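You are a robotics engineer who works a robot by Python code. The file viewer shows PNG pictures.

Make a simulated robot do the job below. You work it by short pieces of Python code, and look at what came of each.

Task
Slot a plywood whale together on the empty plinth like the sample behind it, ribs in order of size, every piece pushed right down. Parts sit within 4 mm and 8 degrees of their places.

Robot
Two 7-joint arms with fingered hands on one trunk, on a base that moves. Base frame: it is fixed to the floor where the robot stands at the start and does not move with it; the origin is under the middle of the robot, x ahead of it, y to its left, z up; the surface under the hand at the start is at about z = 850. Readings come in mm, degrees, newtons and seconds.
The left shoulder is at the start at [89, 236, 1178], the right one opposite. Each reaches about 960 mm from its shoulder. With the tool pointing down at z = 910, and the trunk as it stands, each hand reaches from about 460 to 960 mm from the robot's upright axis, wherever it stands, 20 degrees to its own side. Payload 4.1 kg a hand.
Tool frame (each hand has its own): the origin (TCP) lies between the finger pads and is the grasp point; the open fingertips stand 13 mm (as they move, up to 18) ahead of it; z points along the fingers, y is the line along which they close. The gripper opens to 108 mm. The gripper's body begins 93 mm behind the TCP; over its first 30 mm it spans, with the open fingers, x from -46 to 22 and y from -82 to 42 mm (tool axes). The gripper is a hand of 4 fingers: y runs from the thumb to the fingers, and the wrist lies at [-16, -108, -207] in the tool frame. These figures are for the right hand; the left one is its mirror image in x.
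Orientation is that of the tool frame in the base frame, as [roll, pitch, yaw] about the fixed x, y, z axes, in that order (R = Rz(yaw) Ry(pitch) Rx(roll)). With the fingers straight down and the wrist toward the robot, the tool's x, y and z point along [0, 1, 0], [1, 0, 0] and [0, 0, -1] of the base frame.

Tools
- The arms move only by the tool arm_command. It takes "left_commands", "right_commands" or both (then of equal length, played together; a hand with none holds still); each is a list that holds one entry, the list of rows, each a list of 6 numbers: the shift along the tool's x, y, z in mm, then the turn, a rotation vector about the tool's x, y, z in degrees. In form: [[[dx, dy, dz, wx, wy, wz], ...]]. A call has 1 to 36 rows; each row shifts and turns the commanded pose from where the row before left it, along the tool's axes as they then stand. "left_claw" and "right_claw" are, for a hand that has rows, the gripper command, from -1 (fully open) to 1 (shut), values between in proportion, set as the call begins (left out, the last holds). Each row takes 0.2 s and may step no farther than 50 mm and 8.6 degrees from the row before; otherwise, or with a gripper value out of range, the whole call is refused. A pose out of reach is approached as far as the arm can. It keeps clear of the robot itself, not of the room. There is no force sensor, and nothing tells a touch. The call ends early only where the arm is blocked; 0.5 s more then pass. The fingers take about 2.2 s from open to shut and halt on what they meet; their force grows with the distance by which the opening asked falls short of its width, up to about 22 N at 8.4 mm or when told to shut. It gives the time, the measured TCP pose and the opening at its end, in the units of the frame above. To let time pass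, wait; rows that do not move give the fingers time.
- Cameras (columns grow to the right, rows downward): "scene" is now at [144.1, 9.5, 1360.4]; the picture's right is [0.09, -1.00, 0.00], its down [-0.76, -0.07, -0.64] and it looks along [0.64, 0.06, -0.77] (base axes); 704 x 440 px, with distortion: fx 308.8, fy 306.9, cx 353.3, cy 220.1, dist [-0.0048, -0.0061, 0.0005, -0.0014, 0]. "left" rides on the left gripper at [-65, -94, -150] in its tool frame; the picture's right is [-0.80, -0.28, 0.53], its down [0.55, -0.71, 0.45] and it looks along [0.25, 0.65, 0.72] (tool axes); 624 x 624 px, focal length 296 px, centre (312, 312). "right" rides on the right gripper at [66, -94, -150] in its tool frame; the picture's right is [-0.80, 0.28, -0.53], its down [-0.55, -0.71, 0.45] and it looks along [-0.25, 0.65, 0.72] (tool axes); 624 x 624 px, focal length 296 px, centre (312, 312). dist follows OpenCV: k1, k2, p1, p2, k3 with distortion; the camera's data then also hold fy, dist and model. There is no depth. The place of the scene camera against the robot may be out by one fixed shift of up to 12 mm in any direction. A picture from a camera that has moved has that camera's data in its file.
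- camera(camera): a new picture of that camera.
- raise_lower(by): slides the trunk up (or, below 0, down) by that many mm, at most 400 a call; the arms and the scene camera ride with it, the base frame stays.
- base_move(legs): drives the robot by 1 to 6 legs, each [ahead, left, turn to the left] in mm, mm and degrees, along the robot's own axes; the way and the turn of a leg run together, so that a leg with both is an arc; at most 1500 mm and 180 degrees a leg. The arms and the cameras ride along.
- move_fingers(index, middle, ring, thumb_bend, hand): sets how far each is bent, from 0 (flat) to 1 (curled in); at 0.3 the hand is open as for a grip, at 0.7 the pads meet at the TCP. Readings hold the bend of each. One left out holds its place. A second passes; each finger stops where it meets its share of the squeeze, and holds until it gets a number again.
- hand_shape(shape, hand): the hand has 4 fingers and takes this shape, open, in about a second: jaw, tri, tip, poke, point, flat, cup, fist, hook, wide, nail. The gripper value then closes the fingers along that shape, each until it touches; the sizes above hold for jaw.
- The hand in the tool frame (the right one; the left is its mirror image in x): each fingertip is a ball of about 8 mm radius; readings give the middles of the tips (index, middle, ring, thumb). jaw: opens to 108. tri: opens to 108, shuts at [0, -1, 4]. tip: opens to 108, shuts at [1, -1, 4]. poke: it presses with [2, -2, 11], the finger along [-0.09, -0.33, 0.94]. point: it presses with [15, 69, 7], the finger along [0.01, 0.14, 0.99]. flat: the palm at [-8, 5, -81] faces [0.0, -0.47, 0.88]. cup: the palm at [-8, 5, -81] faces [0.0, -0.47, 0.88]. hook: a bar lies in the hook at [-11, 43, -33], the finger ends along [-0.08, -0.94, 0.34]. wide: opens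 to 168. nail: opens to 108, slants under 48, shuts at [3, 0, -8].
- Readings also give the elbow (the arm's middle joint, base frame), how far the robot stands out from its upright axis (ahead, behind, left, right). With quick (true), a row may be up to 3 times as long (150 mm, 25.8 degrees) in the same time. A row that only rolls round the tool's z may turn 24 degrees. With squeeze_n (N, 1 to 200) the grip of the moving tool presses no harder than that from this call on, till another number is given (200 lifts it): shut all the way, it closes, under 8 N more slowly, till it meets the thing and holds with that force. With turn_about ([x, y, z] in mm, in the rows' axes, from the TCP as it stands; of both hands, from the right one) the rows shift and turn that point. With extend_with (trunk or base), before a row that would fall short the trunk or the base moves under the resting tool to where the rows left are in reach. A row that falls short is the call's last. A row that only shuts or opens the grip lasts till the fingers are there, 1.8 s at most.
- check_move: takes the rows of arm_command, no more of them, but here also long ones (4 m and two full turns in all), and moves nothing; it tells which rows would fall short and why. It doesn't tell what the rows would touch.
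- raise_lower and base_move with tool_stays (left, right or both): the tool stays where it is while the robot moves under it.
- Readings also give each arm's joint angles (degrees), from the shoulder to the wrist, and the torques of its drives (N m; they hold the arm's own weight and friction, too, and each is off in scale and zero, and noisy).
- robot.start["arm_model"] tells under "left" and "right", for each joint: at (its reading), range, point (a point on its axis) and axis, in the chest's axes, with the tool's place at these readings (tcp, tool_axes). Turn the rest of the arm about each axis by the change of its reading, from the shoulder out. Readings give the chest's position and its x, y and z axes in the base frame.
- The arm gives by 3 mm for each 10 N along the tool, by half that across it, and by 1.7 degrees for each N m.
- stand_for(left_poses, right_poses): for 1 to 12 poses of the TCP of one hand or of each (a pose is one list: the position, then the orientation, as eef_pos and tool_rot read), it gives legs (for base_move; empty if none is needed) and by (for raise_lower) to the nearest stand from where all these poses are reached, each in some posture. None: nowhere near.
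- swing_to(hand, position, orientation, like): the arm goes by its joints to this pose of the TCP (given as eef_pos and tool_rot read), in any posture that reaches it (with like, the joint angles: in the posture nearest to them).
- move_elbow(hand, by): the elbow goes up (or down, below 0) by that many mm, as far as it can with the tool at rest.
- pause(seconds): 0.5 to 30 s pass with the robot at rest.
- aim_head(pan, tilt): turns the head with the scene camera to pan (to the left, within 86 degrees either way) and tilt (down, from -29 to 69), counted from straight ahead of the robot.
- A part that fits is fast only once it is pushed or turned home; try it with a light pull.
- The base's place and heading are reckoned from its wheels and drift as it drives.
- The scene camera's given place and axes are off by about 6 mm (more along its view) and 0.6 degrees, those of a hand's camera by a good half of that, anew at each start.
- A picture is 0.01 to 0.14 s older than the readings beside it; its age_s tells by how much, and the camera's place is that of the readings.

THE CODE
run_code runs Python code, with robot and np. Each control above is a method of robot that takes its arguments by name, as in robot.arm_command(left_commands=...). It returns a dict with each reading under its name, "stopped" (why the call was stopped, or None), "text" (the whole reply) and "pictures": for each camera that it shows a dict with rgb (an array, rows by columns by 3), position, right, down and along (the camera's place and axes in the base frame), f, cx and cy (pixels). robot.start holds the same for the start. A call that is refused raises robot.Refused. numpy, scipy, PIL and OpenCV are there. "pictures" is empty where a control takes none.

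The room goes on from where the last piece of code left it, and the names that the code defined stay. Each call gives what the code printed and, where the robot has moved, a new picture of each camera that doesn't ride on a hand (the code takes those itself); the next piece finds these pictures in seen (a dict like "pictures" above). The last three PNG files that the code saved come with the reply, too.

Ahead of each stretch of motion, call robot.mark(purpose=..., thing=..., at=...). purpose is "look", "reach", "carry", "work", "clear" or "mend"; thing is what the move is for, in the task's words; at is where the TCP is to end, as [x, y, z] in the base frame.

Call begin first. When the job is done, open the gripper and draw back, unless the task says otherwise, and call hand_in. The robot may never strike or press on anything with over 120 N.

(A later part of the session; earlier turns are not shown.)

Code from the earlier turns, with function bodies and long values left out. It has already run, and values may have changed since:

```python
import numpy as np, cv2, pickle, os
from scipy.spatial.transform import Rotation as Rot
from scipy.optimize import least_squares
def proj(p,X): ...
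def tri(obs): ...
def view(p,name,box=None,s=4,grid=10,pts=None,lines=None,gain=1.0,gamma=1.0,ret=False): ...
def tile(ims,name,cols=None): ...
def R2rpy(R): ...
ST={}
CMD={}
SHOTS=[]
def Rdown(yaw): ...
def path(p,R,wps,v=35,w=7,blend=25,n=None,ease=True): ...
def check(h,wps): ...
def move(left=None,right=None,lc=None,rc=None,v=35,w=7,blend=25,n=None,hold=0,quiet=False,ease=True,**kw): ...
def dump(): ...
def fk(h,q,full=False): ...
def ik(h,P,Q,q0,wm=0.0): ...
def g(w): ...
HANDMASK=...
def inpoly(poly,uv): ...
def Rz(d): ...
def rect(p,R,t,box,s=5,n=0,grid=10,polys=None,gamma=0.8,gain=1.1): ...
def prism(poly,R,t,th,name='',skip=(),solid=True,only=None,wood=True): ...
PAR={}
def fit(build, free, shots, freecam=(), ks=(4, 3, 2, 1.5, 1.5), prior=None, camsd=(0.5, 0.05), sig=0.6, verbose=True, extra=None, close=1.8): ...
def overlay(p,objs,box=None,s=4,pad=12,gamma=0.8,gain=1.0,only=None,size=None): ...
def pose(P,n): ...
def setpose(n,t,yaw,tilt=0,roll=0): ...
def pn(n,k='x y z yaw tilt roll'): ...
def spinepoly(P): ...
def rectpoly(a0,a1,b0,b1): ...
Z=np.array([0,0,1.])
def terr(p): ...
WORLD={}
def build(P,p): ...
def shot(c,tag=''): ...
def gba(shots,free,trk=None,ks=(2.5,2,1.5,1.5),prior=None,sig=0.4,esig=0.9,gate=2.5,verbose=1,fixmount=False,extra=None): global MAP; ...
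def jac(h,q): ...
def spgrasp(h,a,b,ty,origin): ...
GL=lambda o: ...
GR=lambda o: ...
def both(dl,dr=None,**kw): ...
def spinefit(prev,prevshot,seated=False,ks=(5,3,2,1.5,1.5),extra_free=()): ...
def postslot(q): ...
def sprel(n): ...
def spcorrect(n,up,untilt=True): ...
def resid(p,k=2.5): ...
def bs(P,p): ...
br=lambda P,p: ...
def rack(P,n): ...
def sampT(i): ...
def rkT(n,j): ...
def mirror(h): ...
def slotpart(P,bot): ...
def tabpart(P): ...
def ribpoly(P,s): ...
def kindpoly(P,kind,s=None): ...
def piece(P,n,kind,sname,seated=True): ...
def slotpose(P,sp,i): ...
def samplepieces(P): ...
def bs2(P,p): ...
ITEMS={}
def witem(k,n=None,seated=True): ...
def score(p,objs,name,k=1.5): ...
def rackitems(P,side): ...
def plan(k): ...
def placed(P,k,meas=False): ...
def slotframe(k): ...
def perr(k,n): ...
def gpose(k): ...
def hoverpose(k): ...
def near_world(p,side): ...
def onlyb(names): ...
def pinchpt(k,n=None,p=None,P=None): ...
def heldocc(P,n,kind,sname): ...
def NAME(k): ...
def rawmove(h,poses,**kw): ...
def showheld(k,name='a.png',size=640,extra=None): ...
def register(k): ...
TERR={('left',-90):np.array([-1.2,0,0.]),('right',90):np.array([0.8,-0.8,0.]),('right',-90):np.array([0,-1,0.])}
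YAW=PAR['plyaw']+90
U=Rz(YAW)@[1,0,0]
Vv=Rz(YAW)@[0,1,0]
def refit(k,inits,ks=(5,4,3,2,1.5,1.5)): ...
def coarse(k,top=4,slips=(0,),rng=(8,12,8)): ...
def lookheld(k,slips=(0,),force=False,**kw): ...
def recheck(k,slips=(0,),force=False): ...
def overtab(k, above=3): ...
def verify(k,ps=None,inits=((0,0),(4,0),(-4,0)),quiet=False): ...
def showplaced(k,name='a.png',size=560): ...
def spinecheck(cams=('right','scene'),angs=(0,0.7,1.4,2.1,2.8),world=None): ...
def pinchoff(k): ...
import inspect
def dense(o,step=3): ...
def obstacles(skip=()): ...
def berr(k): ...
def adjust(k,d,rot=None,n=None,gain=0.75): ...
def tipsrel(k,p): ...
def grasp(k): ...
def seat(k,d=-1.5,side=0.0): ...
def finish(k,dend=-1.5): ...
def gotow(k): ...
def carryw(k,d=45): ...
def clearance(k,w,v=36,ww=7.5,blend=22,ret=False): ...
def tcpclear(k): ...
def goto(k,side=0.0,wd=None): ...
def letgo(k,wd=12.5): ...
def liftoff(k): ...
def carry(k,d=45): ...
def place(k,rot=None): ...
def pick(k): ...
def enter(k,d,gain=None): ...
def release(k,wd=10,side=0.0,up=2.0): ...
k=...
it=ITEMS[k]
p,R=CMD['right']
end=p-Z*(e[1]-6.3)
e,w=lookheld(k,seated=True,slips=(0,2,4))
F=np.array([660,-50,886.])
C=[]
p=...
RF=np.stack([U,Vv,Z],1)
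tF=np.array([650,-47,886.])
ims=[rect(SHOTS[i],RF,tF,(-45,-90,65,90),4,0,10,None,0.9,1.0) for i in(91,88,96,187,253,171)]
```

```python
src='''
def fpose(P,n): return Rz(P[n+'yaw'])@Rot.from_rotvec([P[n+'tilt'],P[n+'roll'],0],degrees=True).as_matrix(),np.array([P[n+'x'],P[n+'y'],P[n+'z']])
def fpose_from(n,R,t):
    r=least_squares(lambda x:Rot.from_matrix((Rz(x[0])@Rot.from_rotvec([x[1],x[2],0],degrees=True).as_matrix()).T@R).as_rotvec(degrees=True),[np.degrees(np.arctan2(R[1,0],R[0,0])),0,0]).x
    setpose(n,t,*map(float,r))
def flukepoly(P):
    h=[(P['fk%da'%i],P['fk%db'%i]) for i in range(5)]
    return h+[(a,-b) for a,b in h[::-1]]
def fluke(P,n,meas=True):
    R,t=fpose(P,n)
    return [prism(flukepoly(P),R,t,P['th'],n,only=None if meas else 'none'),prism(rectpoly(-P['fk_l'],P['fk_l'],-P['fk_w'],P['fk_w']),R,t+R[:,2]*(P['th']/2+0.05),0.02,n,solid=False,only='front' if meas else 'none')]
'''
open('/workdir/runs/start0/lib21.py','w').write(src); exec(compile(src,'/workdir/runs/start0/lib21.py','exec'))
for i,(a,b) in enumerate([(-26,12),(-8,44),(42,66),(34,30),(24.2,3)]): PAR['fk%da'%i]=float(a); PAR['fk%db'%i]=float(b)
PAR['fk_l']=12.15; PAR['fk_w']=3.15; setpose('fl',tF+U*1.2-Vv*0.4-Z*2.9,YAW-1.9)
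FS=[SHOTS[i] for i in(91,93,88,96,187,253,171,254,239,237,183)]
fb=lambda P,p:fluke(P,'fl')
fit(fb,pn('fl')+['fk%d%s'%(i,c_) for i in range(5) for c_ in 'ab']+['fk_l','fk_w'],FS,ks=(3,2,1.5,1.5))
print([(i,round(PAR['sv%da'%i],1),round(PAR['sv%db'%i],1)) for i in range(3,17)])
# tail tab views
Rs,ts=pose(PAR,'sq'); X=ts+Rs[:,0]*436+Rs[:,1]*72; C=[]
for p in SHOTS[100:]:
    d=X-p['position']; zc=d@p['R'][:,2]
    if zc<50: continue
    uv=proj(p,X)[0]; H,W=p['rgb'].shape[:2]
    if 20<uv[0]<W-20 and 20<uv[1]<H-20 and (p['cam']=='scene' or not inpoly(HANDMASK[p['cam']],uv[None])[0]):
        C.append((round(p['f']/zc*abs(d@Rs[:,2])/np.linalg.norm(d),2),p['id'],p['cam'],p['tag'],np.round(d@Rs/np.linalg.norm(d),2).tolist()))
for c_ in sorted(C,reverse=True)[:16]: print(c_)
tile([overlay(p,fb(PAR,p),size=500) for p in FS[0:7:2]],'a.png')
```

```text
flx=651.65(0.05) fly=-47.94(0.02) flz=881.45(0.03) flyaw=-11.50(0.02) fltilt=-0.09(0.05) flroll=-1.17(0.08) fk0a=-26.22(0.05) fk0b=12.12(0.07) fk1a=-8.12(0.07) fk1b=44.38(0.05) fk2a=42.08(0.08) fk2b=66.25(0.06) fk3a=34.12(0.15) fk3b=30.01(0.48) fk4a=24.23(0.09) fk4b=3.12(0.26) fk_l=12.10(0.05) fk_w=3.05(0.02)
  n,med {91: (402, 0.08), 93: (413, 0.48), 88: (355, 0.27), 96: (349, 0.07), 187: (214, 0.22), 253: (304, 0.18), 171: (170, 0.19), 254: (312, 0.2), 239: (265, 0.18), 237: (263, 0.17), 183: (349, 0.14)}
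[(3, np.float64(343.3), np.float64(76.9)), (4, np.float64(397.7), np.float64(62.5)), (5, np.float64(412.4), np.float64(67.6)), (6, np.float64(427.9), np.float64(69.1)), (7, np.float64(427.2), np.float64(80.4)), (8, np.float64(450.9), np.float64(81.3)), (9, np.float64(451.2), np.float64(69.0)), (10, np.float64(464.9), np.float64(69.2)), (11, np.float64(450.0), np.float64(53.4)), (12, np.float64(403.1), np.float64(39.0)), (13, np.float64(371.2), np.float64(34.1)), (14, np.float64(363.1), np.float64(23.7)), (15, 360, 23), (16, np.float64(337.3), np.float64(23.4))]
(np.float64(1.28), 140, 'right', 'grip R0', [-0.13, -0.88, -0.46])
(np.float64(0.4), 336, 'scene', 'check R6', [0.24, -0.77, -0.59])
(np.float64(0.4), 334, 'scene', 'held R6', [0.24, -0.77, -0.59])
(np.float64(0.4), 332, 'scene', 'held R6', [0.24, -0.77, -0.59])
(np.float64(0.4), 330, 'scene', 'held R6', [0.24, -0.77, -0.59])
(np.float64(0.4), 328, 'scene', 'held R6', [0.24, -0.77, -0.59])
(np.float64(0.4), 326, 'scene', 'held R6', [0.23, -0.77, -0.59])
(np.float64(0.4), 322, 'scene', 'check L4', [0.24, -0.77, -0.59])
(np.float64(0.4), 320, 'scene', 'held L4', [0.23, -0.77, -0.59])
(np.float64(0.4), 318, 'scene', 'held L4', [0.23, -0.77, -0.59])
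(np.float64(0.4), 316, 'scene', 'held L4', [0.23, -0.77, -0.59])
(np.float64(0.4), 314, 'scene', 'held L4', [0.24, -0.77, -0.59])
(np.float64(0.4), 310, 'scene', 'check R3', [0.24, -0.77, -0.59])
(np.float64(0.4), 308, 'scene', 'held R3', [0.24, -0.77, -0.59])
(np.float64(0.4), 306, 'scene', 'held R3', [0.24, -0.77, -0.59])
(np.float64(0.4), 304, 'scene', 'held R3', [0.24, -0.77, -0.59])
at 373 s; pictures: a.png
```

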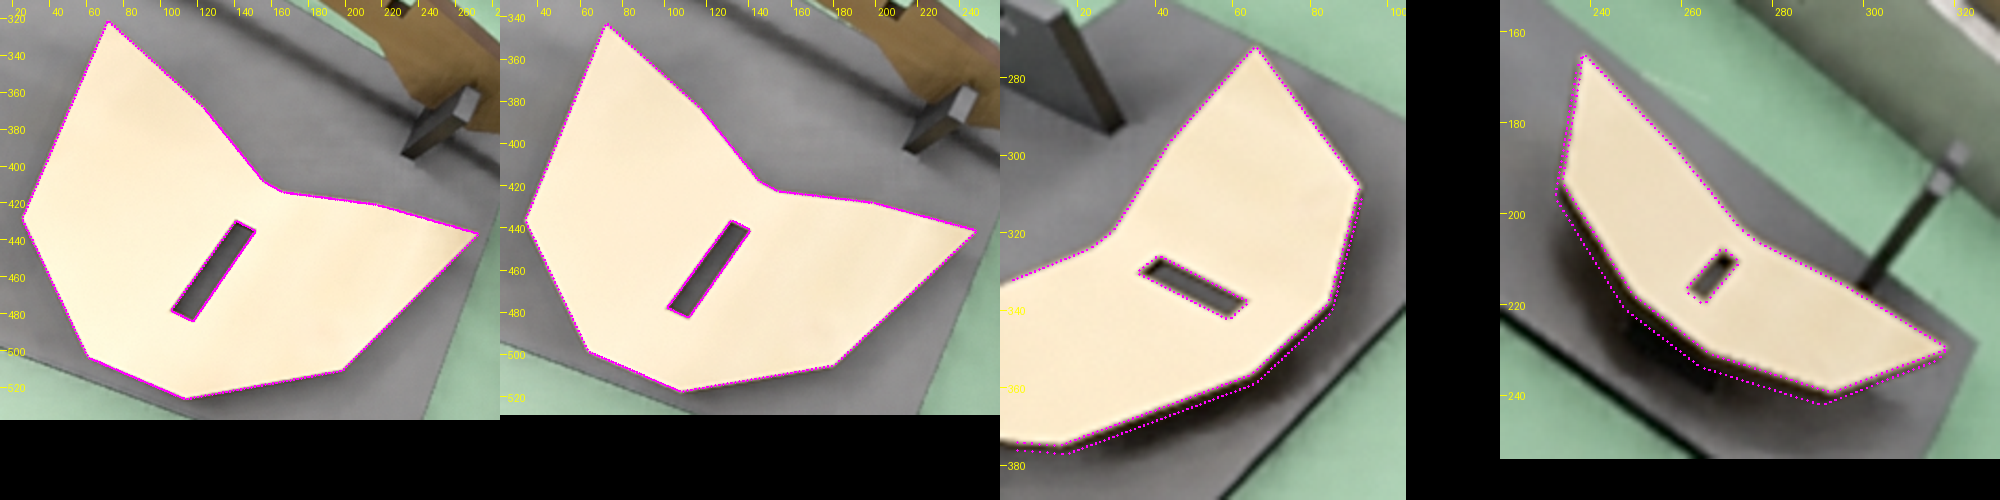

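```python
Rs,ts=pose(PAR,'sq'); poly=np.array(spinepoly(PAR))
def spname(p): return p['world']['spine'][1][0] if 'world' in p and 'spine' in p['world'] else None
C=[]
for p in SHOTS:
    n=spname(p)
    if n is None: continue
    R_,t_=pose(PAR,n); X=t_+R_[:,0]*439+R_[:,1]*74; d=X-p['position']; zc=d@p['R'][:,2]
    if zc<50: continue
    uv=proj(p,X)[0]; H,W=p['rgb'].shape[:2]
    if 10<uv[0]<W-10 and 10<uv[1]<H-10 and (p['cam']=='scene' or not inpoly(HANDMASK[p['cam']],uv[None])[0]):
        C.append((round(p['f']/zc*abs(d@R_[:,2])/np.linalg.norm(d),2),p['id'],p['cam'],p['tag'],n,np.round(d@R_/np.linalg.norm(d),2).tolist()))
C=sorted(C,reverse=True)
for c_ in C[:10]: print(c_)
ims=[]
for c_ in C[:6]:
    p=SHOTS[c_[1]]; R_,t_=pose(PAR,c_[4]); sg=-np.sign(c_[5][2])
    ims.append(rect(p,R_,t_+R_[:,2]*sg*PAR['th']/2,(400,45,475,95),8,0,5,[poly],0.7,1.1))
tile(ims,'a.png',cols=3)
def flukeseat(sp):
    R,t=pose(PAR,sp); Rf=np.stack([R[:,0],np.cross(R[:,1],R[:,0]),R[:,1]],1)
    return Rf,t+R[:,0]*PAR['ft_a']+R[:,1]*(PAR['ft_b']+PAR['th']/2)
PAR['ft_a']=439.3; PAR['ft_b']=69.1
fpose_from('sf',*flukeseat('ss')); X=fpose(PAR,'sf')[1]; C2=[]
for p in SHOTS:
    d=X-p['position']; zc=d@p['R'][:,2]
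    if zc<50: continue
    uv=proj(p,X)[0]; H,W=p['rgb'].shape[:2]
    if 20<uv[0]<W-20 and 20<uv[1]<H-20 and (p['cam']=='scene' or not inpoly(HANDMASK[p['cam']],uv[None])[0]): C2.append((round(p['f']/zc,2),p['id'],p['cam'],p['tag']))
C2=sorted(C2,reverse=True); print(C2[:12])
tile([overlay(SHOTS[c_[1]],fluke(PAR,'sf'),size=500,pad=25) for c_ in C2[:8]],'b.png',cols=4)
```

```text
(np.float64(1.29), 140, 'right', 'grip R0', 'sq', [-0.11, -0.88, -0.47])
(np.float64(0.96), 83, 'right', 'p2', 'sp', [-0.07, -0.3, -0.95])
(np.float64(0.93), 81, 'right', 'p2', 'sp', [-0.06, -0.33, -0.94])
(np.float64(0.92), 79, 'right', 'p2', 'sp', [-0.06, -0.34, -0.94])
(np.float64(0.92), 75, 'right', 'p2', 'sp', [-0.06, -0.38, -0.92])
(np.float64(0.91), 77, 'right', 'p2', 'sp', [-0.07, -0.35, -0.94])
(np.float64(0.73), 85, 'right', 'after post2', 'sp', [0.03, -0.51, -0.86])
(np.float64(0.47), 106, 'scene', 'spine', 'h104', [0.26, -0.71, -0.66])
(np.float64(0.47), 103, 'scene', 'spine', 'h101', [0.26, -0.72, -0.65])
(np.float64(0.47), 100, 'scene', 'spine', 'h98', [0.26, -0.71, -0.65])
[(np.float64(1.31), 91, 'right', 'at spine'), (np.float64(1.3), 93, 'right', 'spine gripped'), (np.float64(1.17), 88, 'right', 'over spine'), (np.float64(1.06), 325, 'right', 'held R6'), (np.float64(1.04), 121, 'right', 'held R5'), (np.float64(0.97), 228, 'right', 'grip R4'), (np.float64(0.97), 223, 'right', 'grip R4'), (np.float64(0.9), 227, 'right', 'hover R4'), (np.float64(0.9), 222, 'right', 'hover R4'), (np.float64(0.85), 297, 'right', 'held R3'), (np.float64(0.83), 254, 'right', 'grip R2'), (np.float64(0.78), 253, 'right', 'hover R2')]
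at 373 s; pictures: a.png, b.png
```

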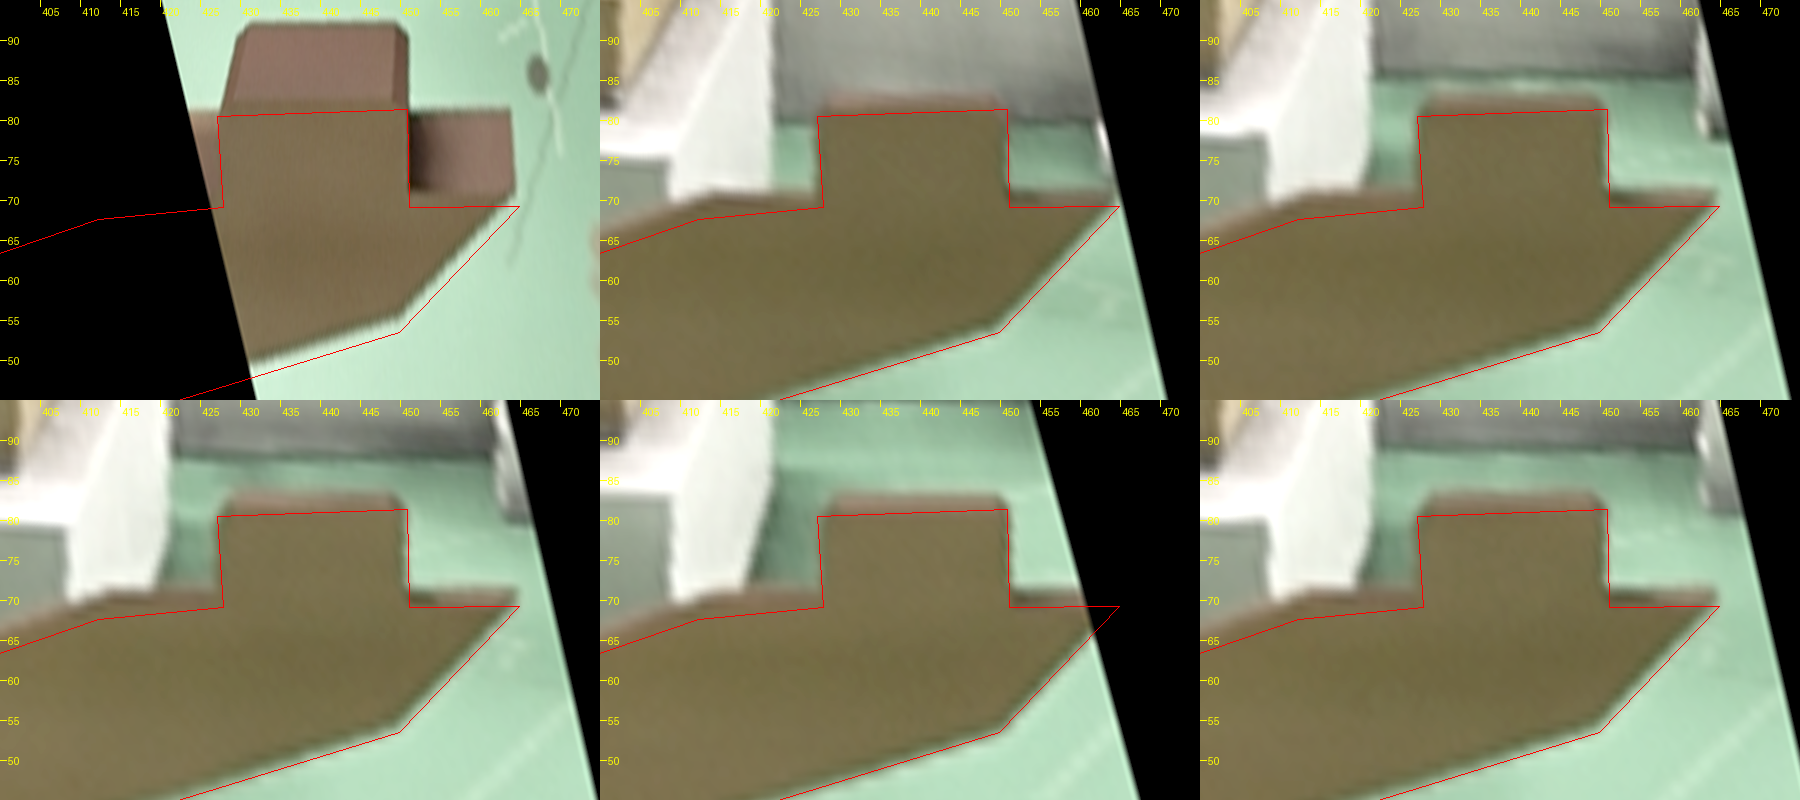

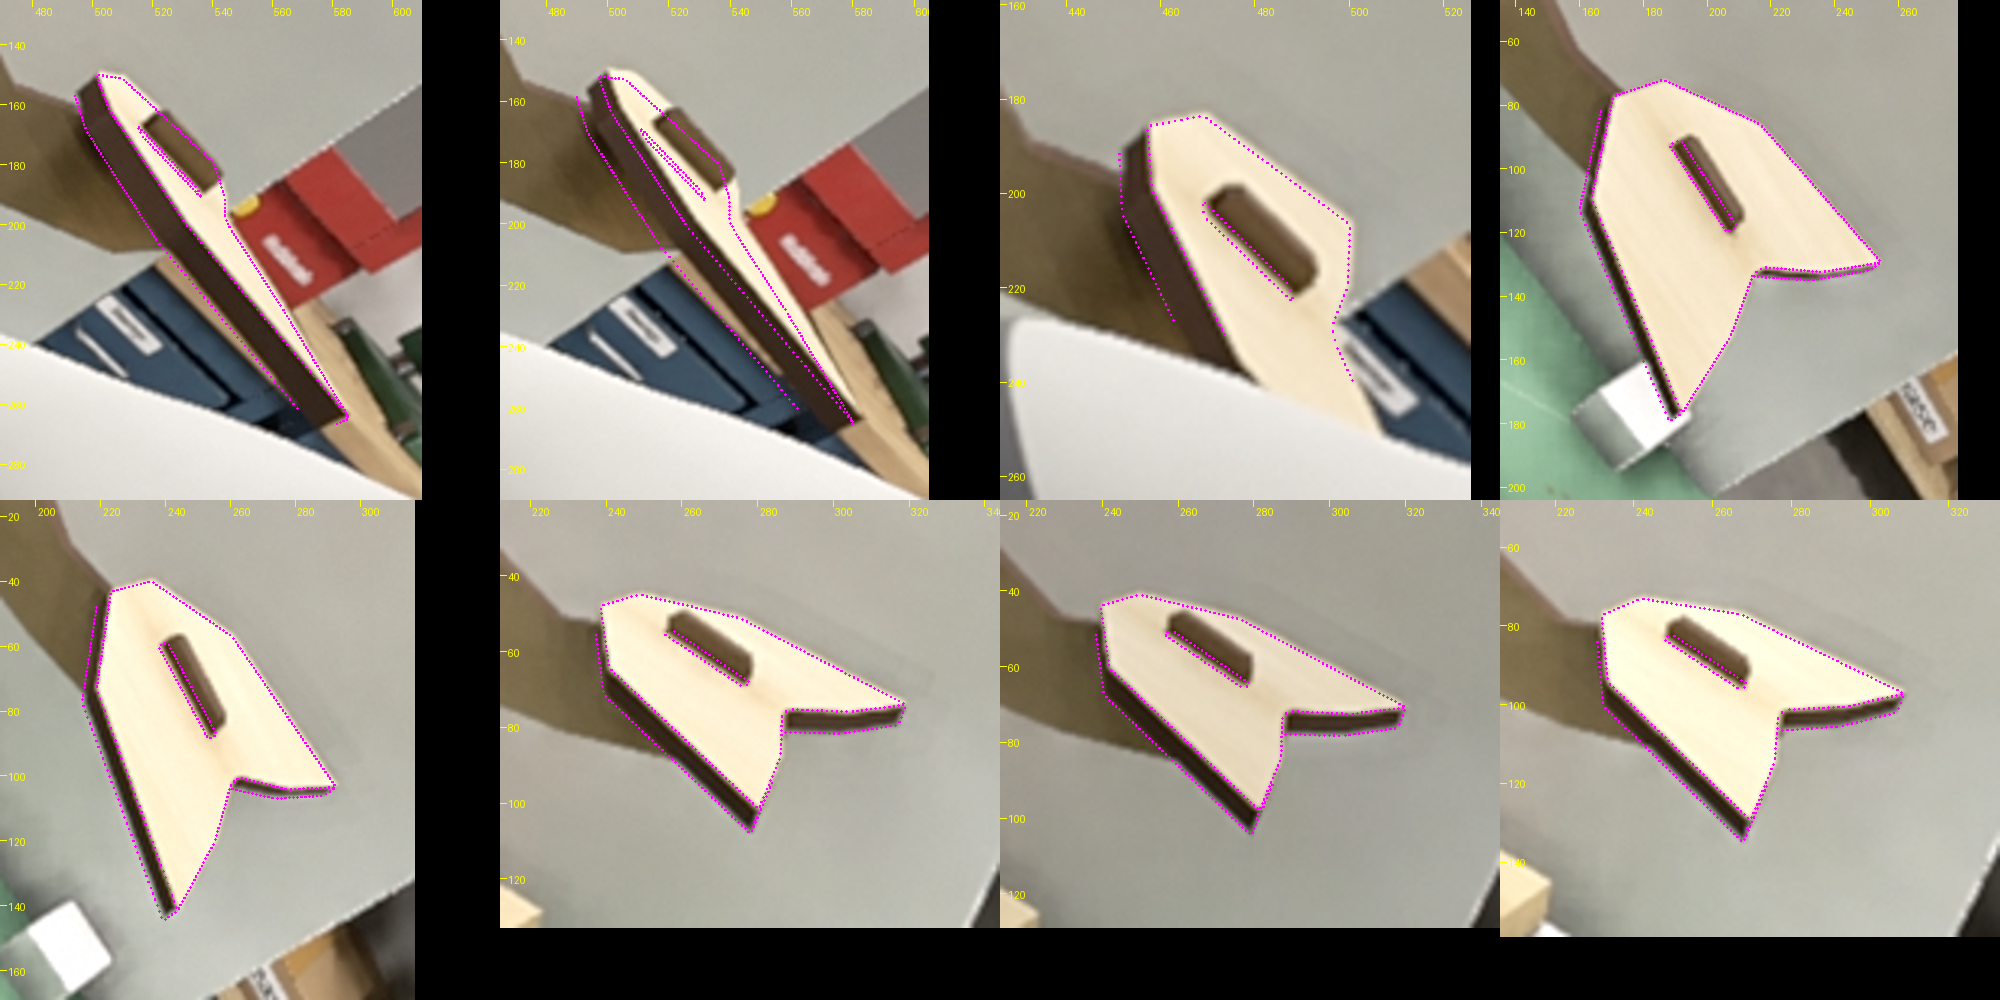

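```python
FS=[SHOTS[i] for i in(91,88,96,187,253,171,254,239,237,183,181,185,186)]
for p in FS: p['world']['fluke']=('fluke',('fl',))
WORLD['fluke']=('fluke',('fl',))
gba(FS,pn('fl')+['fk%d%s'%(i,c_) for i in range(5) for c_ in 'ab']+['fk_l','fk_w'],ks=(2,1.5,1.5),fixmount=True,prior={'fltilt':(0,0.3),'flroll':(0,0.3)})
Rf,tf=fpose(PAR,'fl'); X=tf+Rf[:,0]*60-Rf[:,1]*33
ims=[]
for i in(91,253,171,183):
    p=SHOTS[i]; uv=proj(p,tf*0.5+X*0.5+Z*5)[0]; r=110 if i==91 else 60
    ims.append(view(p,'',(uv[0]-r,uv[1]-r,uv[0]+r,uv[1]+r),330/r,10 if r<100 else 20,ret=True,gamma=0.6))
tile(ims,'a.png',cols=2)
```

```text
flx=651.41(0.07) fly=-48.05(0.04) flz=881.58(0.06) flyaw=-11.46(0.03) fltilt=-0.08(0.06) flroll=-1.07(0.10) fk0a=-26.16(0.08) fk0b=12.11(0.11) fk1a=-8.02(0.11) fk1b=44.39(0.08) fk2a=42.09(0.11) fk2b=66.20(0.08) fk3a=34.18(0.22) fk3b=30.11(0.68) fk4a=24.24(0.14) fk4b=3.05(0.39) fk_l=12.05(0.07) fk_w=3.04(0.03)
at 373 s; pictures: a.png
```

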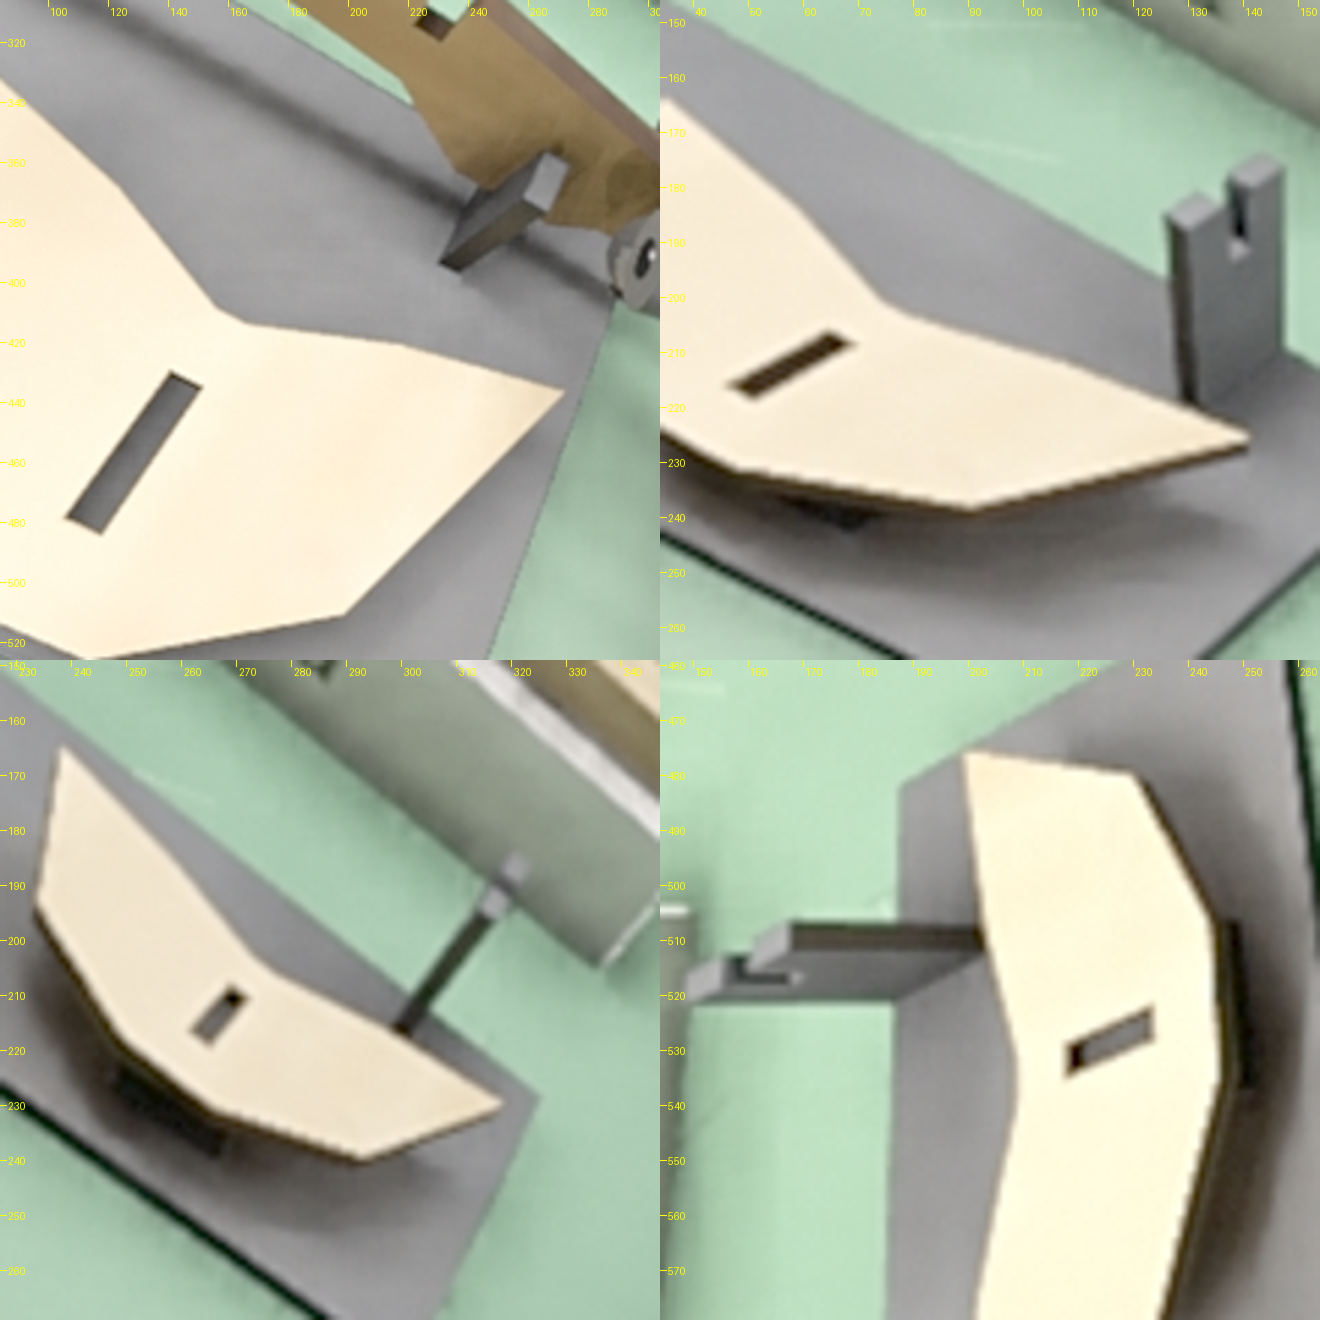

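```python
X,r=tri([(SHOTS[91],np.array([265,366.])),(SHOTS[253],np.array([130.5,184.])),(SHOTS[171],np.array([317,193.3])),(SHOTS[183],np.array([164.5,510.5]))]); print(X,Rf.T@(X-tf),r)
print([k_ for k_ in ST if 'right' in k_])
PAR['ft_a']=439.25; PAR['ft_b']=69.6
Rg=Rdown(90+PAR['flyaw']); Pg=tf-Rf[:,0]*1.0+Z*5
Rt_,tt=flukeseat('sq'); print(tt,Rt_)
Rp=Rt_@Rf.T@Rg; print(R2rpy(Rp)); Rp=Rdown(R2rpy(Rp)[2]); Pp=tt-Rt_[:,0]*1+Z*5
p,R=CMD['right']
wps=[(p+Z*55,R),(Pg+Z*170,Rg),(Pg+Z*30,Rg),(Pg,Rg),(Pg+Z*150,Rg),(Pp+Z*50,Rp),(Pp,Rp)]
print(check('right',wps))
q=np.array(ST['right_joints'] if 'right_joints' in ST else [v for k_,v in ST.items() if 'right' in k_ and 'joint' in k_ and 'torq' not in k_][0],float)
T,names=obstacles()
for P_,R_ in wps:
    q,err=ik('right',P_,R_,q); _,_,pts=fk('right',q,True)
    seg=np.array([pts[3]+(pts[5]-pts[3])*f for f in np.linspace(0,1,12)]); d,i=T.query(seg)
    print(P_.round(),round(err,1),q.round(),'elbow',pts[3].round(),'wrist',pts[5].round(),'forearm clear',d.min().round(),names[i[d.argmin()]])
```

```text
[710.37 -95.65 911.38] [ 67.79 -34.98  28.48] [ 0.4   0.36  0.08  0.12 -0.52 -0.15 -0.18  0.58]
['right_eef_pos', 'right_tool_rot', 'right_grip_width', 'right_shape', 'right_bend', 'right_fingertips', 'right_joint angles', 'right_joint torques', 'right_elbow', "right joints allow a turn about the tool's z of"]
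[ 414.79 -156.36  988.63] [[-0.17  0.99 -0.01]
 [-0.99 -0.17  0.  ]
 [ 0.    0.01  1.  ]]
[-179.01   -0.4    -9.7 ]
every row is in reach
right fingertips at the last pose, as now bent (base frame): [[415.0, -169.0, 989.0], [407.0, -151.0, 1047.0], [390.0, -145.0, 1056.0], [418.0, -143.0, 991.0]]
[ 477.  230. 1096.] 0.0 [ 130.   23.  -97.   97.  -93.   35. -154.] elbow [ 384. -163. 1440.] wrist [ 384.  131. 1287.] forearm clear 259.0 L6
[ 650.  -48. 1057.] 0.0 [ 111.   45.  -97.   93. -101.   71.  -94.] elbow [ 422. -336. 1363.] wrist [ 541.  -42. 1263.] forearm clear 258.0 L5
[650. -48. 917.] 0.0 [  99.   39.  -99.   94. -116.   67.  -83.] elbow [ 455. -323. 1279.] wrist [ 541.  -42. 1123.] forearm clear 141.0 R1
[650. -48. 887.] 0.0 [  97.   37. -100.   93. -119.   66.  -81.] elbow [ 460. -318. 1260.] wrist [ 541.  -42. 1093.] forearm clear 121.0 R1
[ 650.  -48. 1037.] 0.0 [ 108.   44.  -95.   93. -105.   72.  -93.] elbow [ 429. -338. 1344.] wrist [ 541.  -42. 1243.] forearm clear 240.0 L5
[ 415. -155. 1044.] 0.0 [ 126.   46. -116.  117.  -63.   91.   -5.] elbow [ 381. -321. 1433.] wrist [ 417.  -46. 1250.] forearm clear 229.0 R1
[ 415. -155.  994.] 0.0 [ 118.   43. -115.  117.  -68.   89.    0.] elbow [ 410. -316. 1394.] wrist [ 417.  -46. 1200.] forearm clear 180.0 R1
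at 373 s; pictures: scene
```

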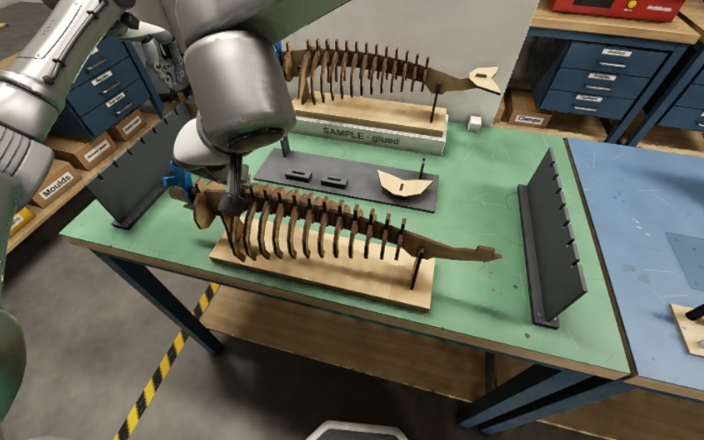

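```python
p,R=CMD['right']; Rg=Rdown(90+PAR['flyaw']); Pg=tf-Rf[:,0]*1.0+Z*5
robot.mark(purpose='clear',thing=NAME('R6'),at=[float(x) for x in p+Z*50])
rawmove('right',[(p+Z*z,R) for z in(6,22,42)])
robot.mark(purpose='reach',thing='tail fluke',at=[float(x) for x in Pg])
m=np.r_[Pg[:2]*0.9+p[:2]*0.1,1075]
w=[(p+Z*62,R),(m,Rg),(Pg+Z*90,Rg),(Pg+Z*32,Rg)]
ps_=path(*CMD['right'],w,38,7.5,25); print(['%s:%.0f'%(names[T.query(q)[1]],T.query(q)[0]) for q,Q in ps_])
move(right=w,rc=g(64),v=38,w=7.5,blend=25); print(ST['right_fingertips'])
k='L7'; ITEMS[k].update(bow=30,arc=30,high=10,lift=0); print(pick(k))
```

```text
['R6:63', 'L4:66', 'R3:66', 'R3:69', 'L1:75', 'L1:85', 'L6:96', 'R2:108', 'R2:118', 'L3:130', 'L3:142', 'R4:154', 'R4:167', 'L0:178', 'fl:159', 'fl:124', 'fl:88', 'fl:52', 'fl:34']
right t=378.2 pos [653.3 -49.5 918. ] rot [179.9   0.1  78.7] err [ 2.87 -1.65 -0.57] [-0.12 -0.08  0.16] w=68.3
[[-0.2, 40.0, 5.7], [-9.8, -4.0, -51.2], [-26.6, -8.2, -60.4], [-3.9, -39.1, 3.1]]
hover L7 terr [ 0.15 -0.04  1.15] moved [ 0.1  -0.21  0.07] (399, 0.16)
gripped: pinch in piece [ 0.38 15.33 -0.56] tilt/roll 1.8 0.0 [-1.5, 8.7, 5.2] [-1.3, -10.5, 3.7] (343, 0.13)
lifted, off [ 0.8 -0.3  0. ] width 2.0 [-1.5, 8.7, 5.2] [-1.2, -9.4, 3.2]
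L7 t=384 err [ 281.     78.42 -297.76] rot [ 1.8 89.9 -1.1] | pinch [ 0.2 15.7 -0.8] turned [-0.2 -0.2  0.3] [[281, 371], [55, 161]] terr [-2.9  2.1  3.3] sqtilt 0.3
kl:69 R0:36 R6:21 sq:15 every row is in reach

True
at 384 s; pictures: scene, a.png
```

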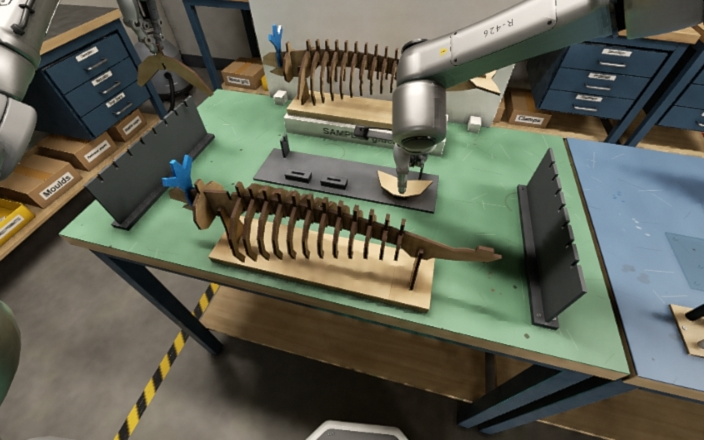

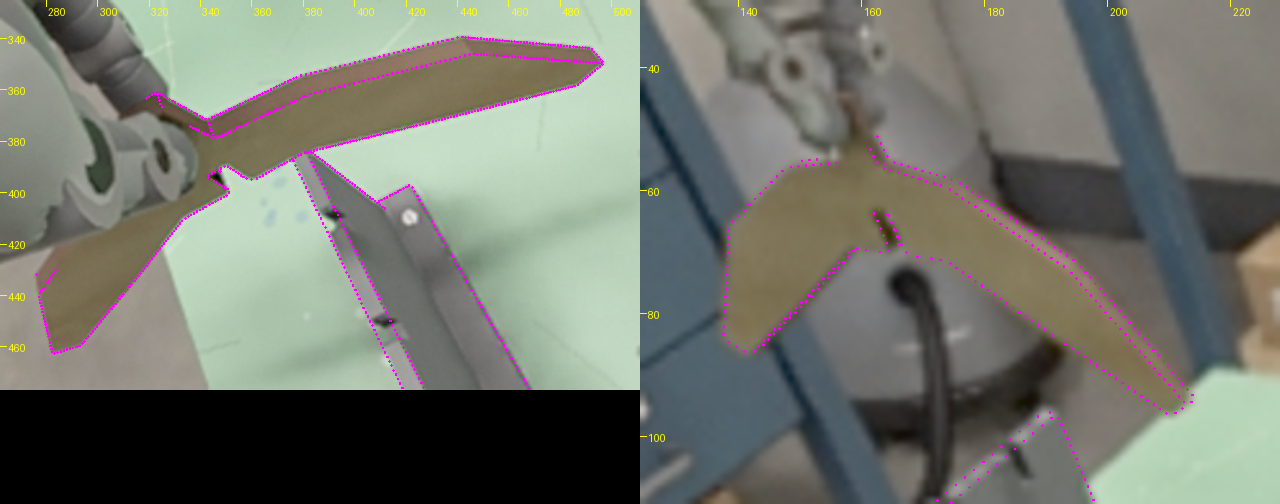

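```python
TERR['left',-90]=np.array([-1.9,-0.8,1.5])
carry(k,44); e,w=lookheld(k); showheld(k)
```

```text
L7 t=388 err [-1.69 42.11  0.46] rot [ 0.6 -0.   0.1] | pinch [ 0.2 15.7 -1. ] turned [ 0.7 -0.2 -0.2] [[285, 376], [146, 191]] terr [-3.6 -1.  -0.3] sqtilt 0.2
at 388 s; pictures: scene, a.png
```

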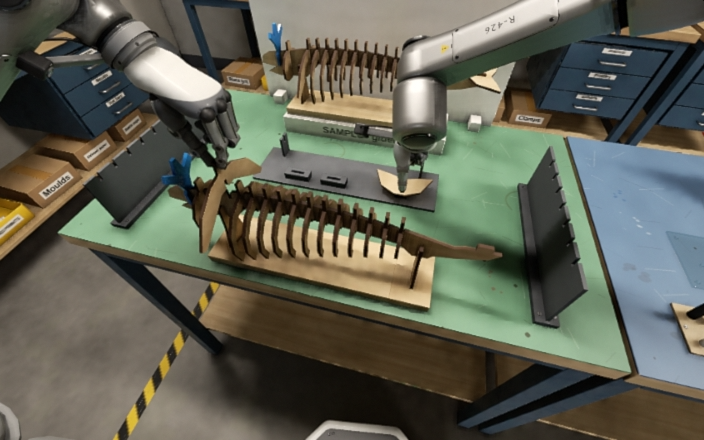

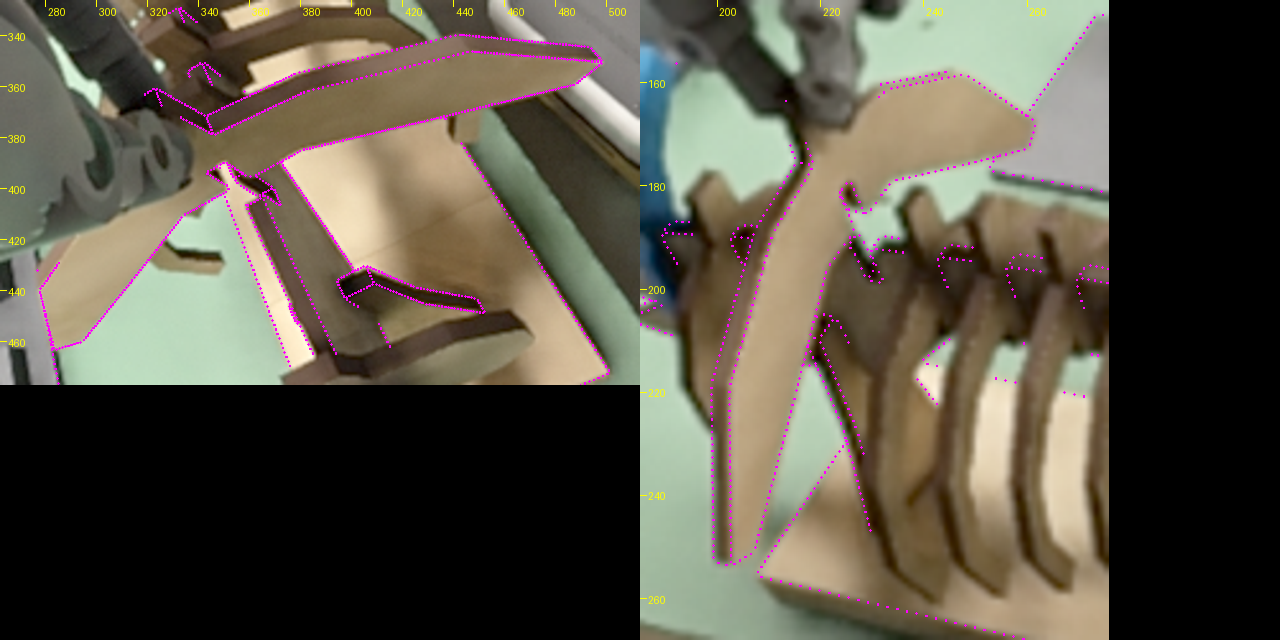

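```python
finish(k,-0.8)
```

```text
L7 t=389 err [-0.25 22.4  -0.55] rot [0.6 0.  0.9] | pinch [ 0.3 15.5 -0.9] turned [0.1 0.  0.8] [[277, 373], [133, 170]] terr [-3.8 -0.5  1.9] sqtilt 0.2
NOT OK
at 389 s; pictures: scene, a.png
```

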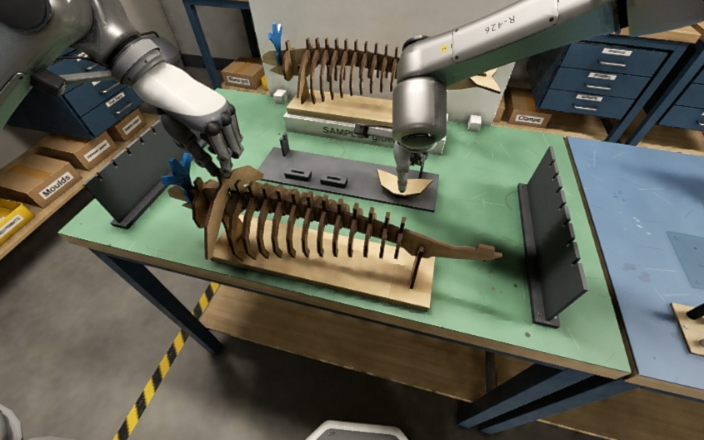

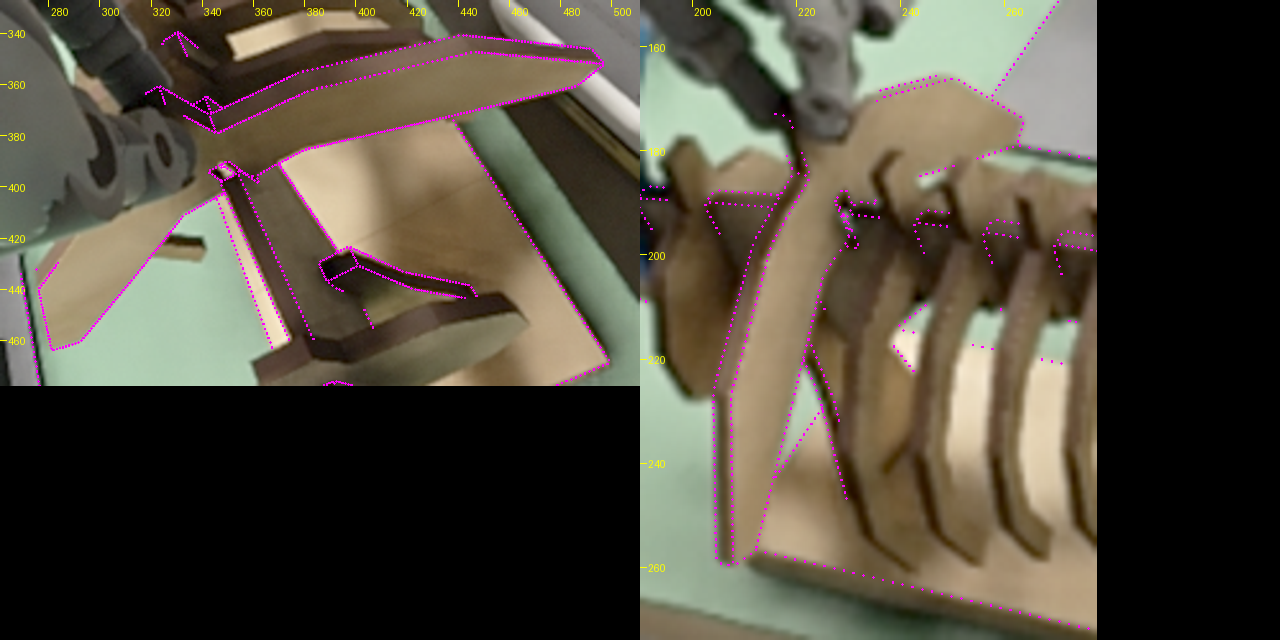

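```python
seat(k,-0.8); e,w=lookheld(k,seated=True,slips=(0,2,4)); showheld(k); print(tipsrel(k,ITEMS[k]['p']))
```

```text
L7 t=391 err [-0.54  0.26 -0.14] rot [ 0.1 -0.1  0. ] | pinch [ 0.5 14.4 -0.7] turned [-0.5 -0.2 -0.8] [[267, 355], [109, 156]] terr [-3.7 -1.1  1.8] sqtilt 0.2
[[-0.24 13.78  9.69]
 [-0.05 15.2  -8.47]]
at 391 s; pictures: scene, a.png
```

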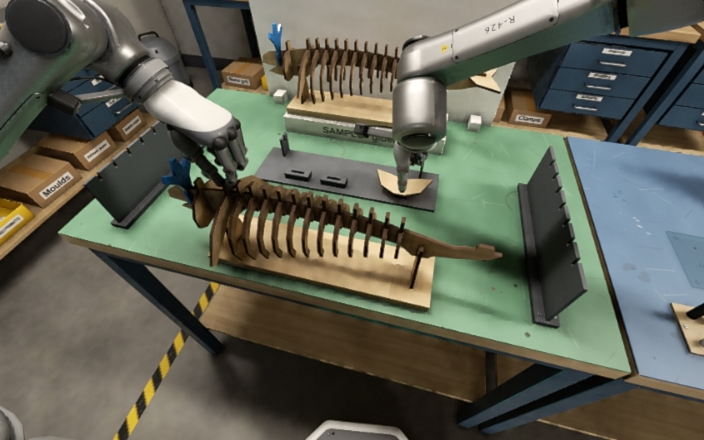

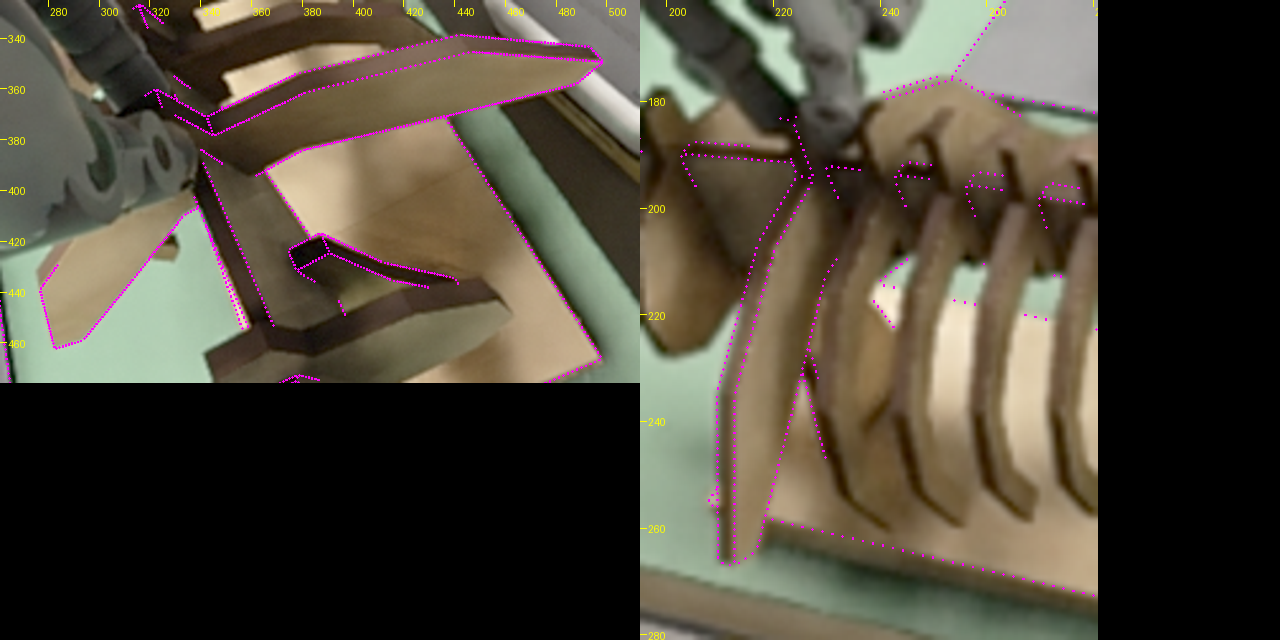

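```python
ok,s=letgo(k,11.5); print(ok,s)
if ok:
    p,R=CMD['left']; end=np.array([505,385,1160.])
    robot.mark(purpose='clear',thing=NAME(k),at=[float(x) for x in end])
    a=p+R[:,1]*s+Z*2; w=[(a+Z*95,R),(end,R)]; print(check('left',w)[:22])
    rawmove('left',[(a,R)]+path(a,R,w,34,7.5,25))
    pf=shot('right','hover fluke'); pl=shot('left','parked'); pc=shot('scene','hover fluke')
    for p in(pf,pl,pc): near_world(p,'none')
    gba([pf],pn('fl'),ks=(4,3,2,1.5),fixmount=True,prior={f:(PAR[f],0.3) for f in pn('fl')}); print(terr(pf),resid(pf))
    tile([overlay(pf,build(PAR,pf),box=(0,0,624,624),s=1.4),view(pl,'',None,1.4,50,ret=True,gamma=0.8)],'a.png')
```

```text
L7 slot 2 offset [-0.18  0.45 -0.16] rot [-1.3  0.  -0. ] [[262, 351], [104, 161]]
side -1.1 [[0.6, 16.7, 10.5], [1.1, 17.2, -14.5]] 7.6
True 1.5
every row is in reach

flx=651.39(0.14) fly=-48.04(0.24) flz=881.57(0.24) flyaw=-11.36(0.16) fltilt=-0.08(0.25) flroll=-1.04(0.22)
(array([ 2.69, -1.55,  0.21]), array([ 0.01, -0.12,  0.27])) {'tray': (272, 0.06), 'krbase': (82, 0.14), 'fl': (45, 0.18)}
at 394 s; pictures: scene, a.png
```

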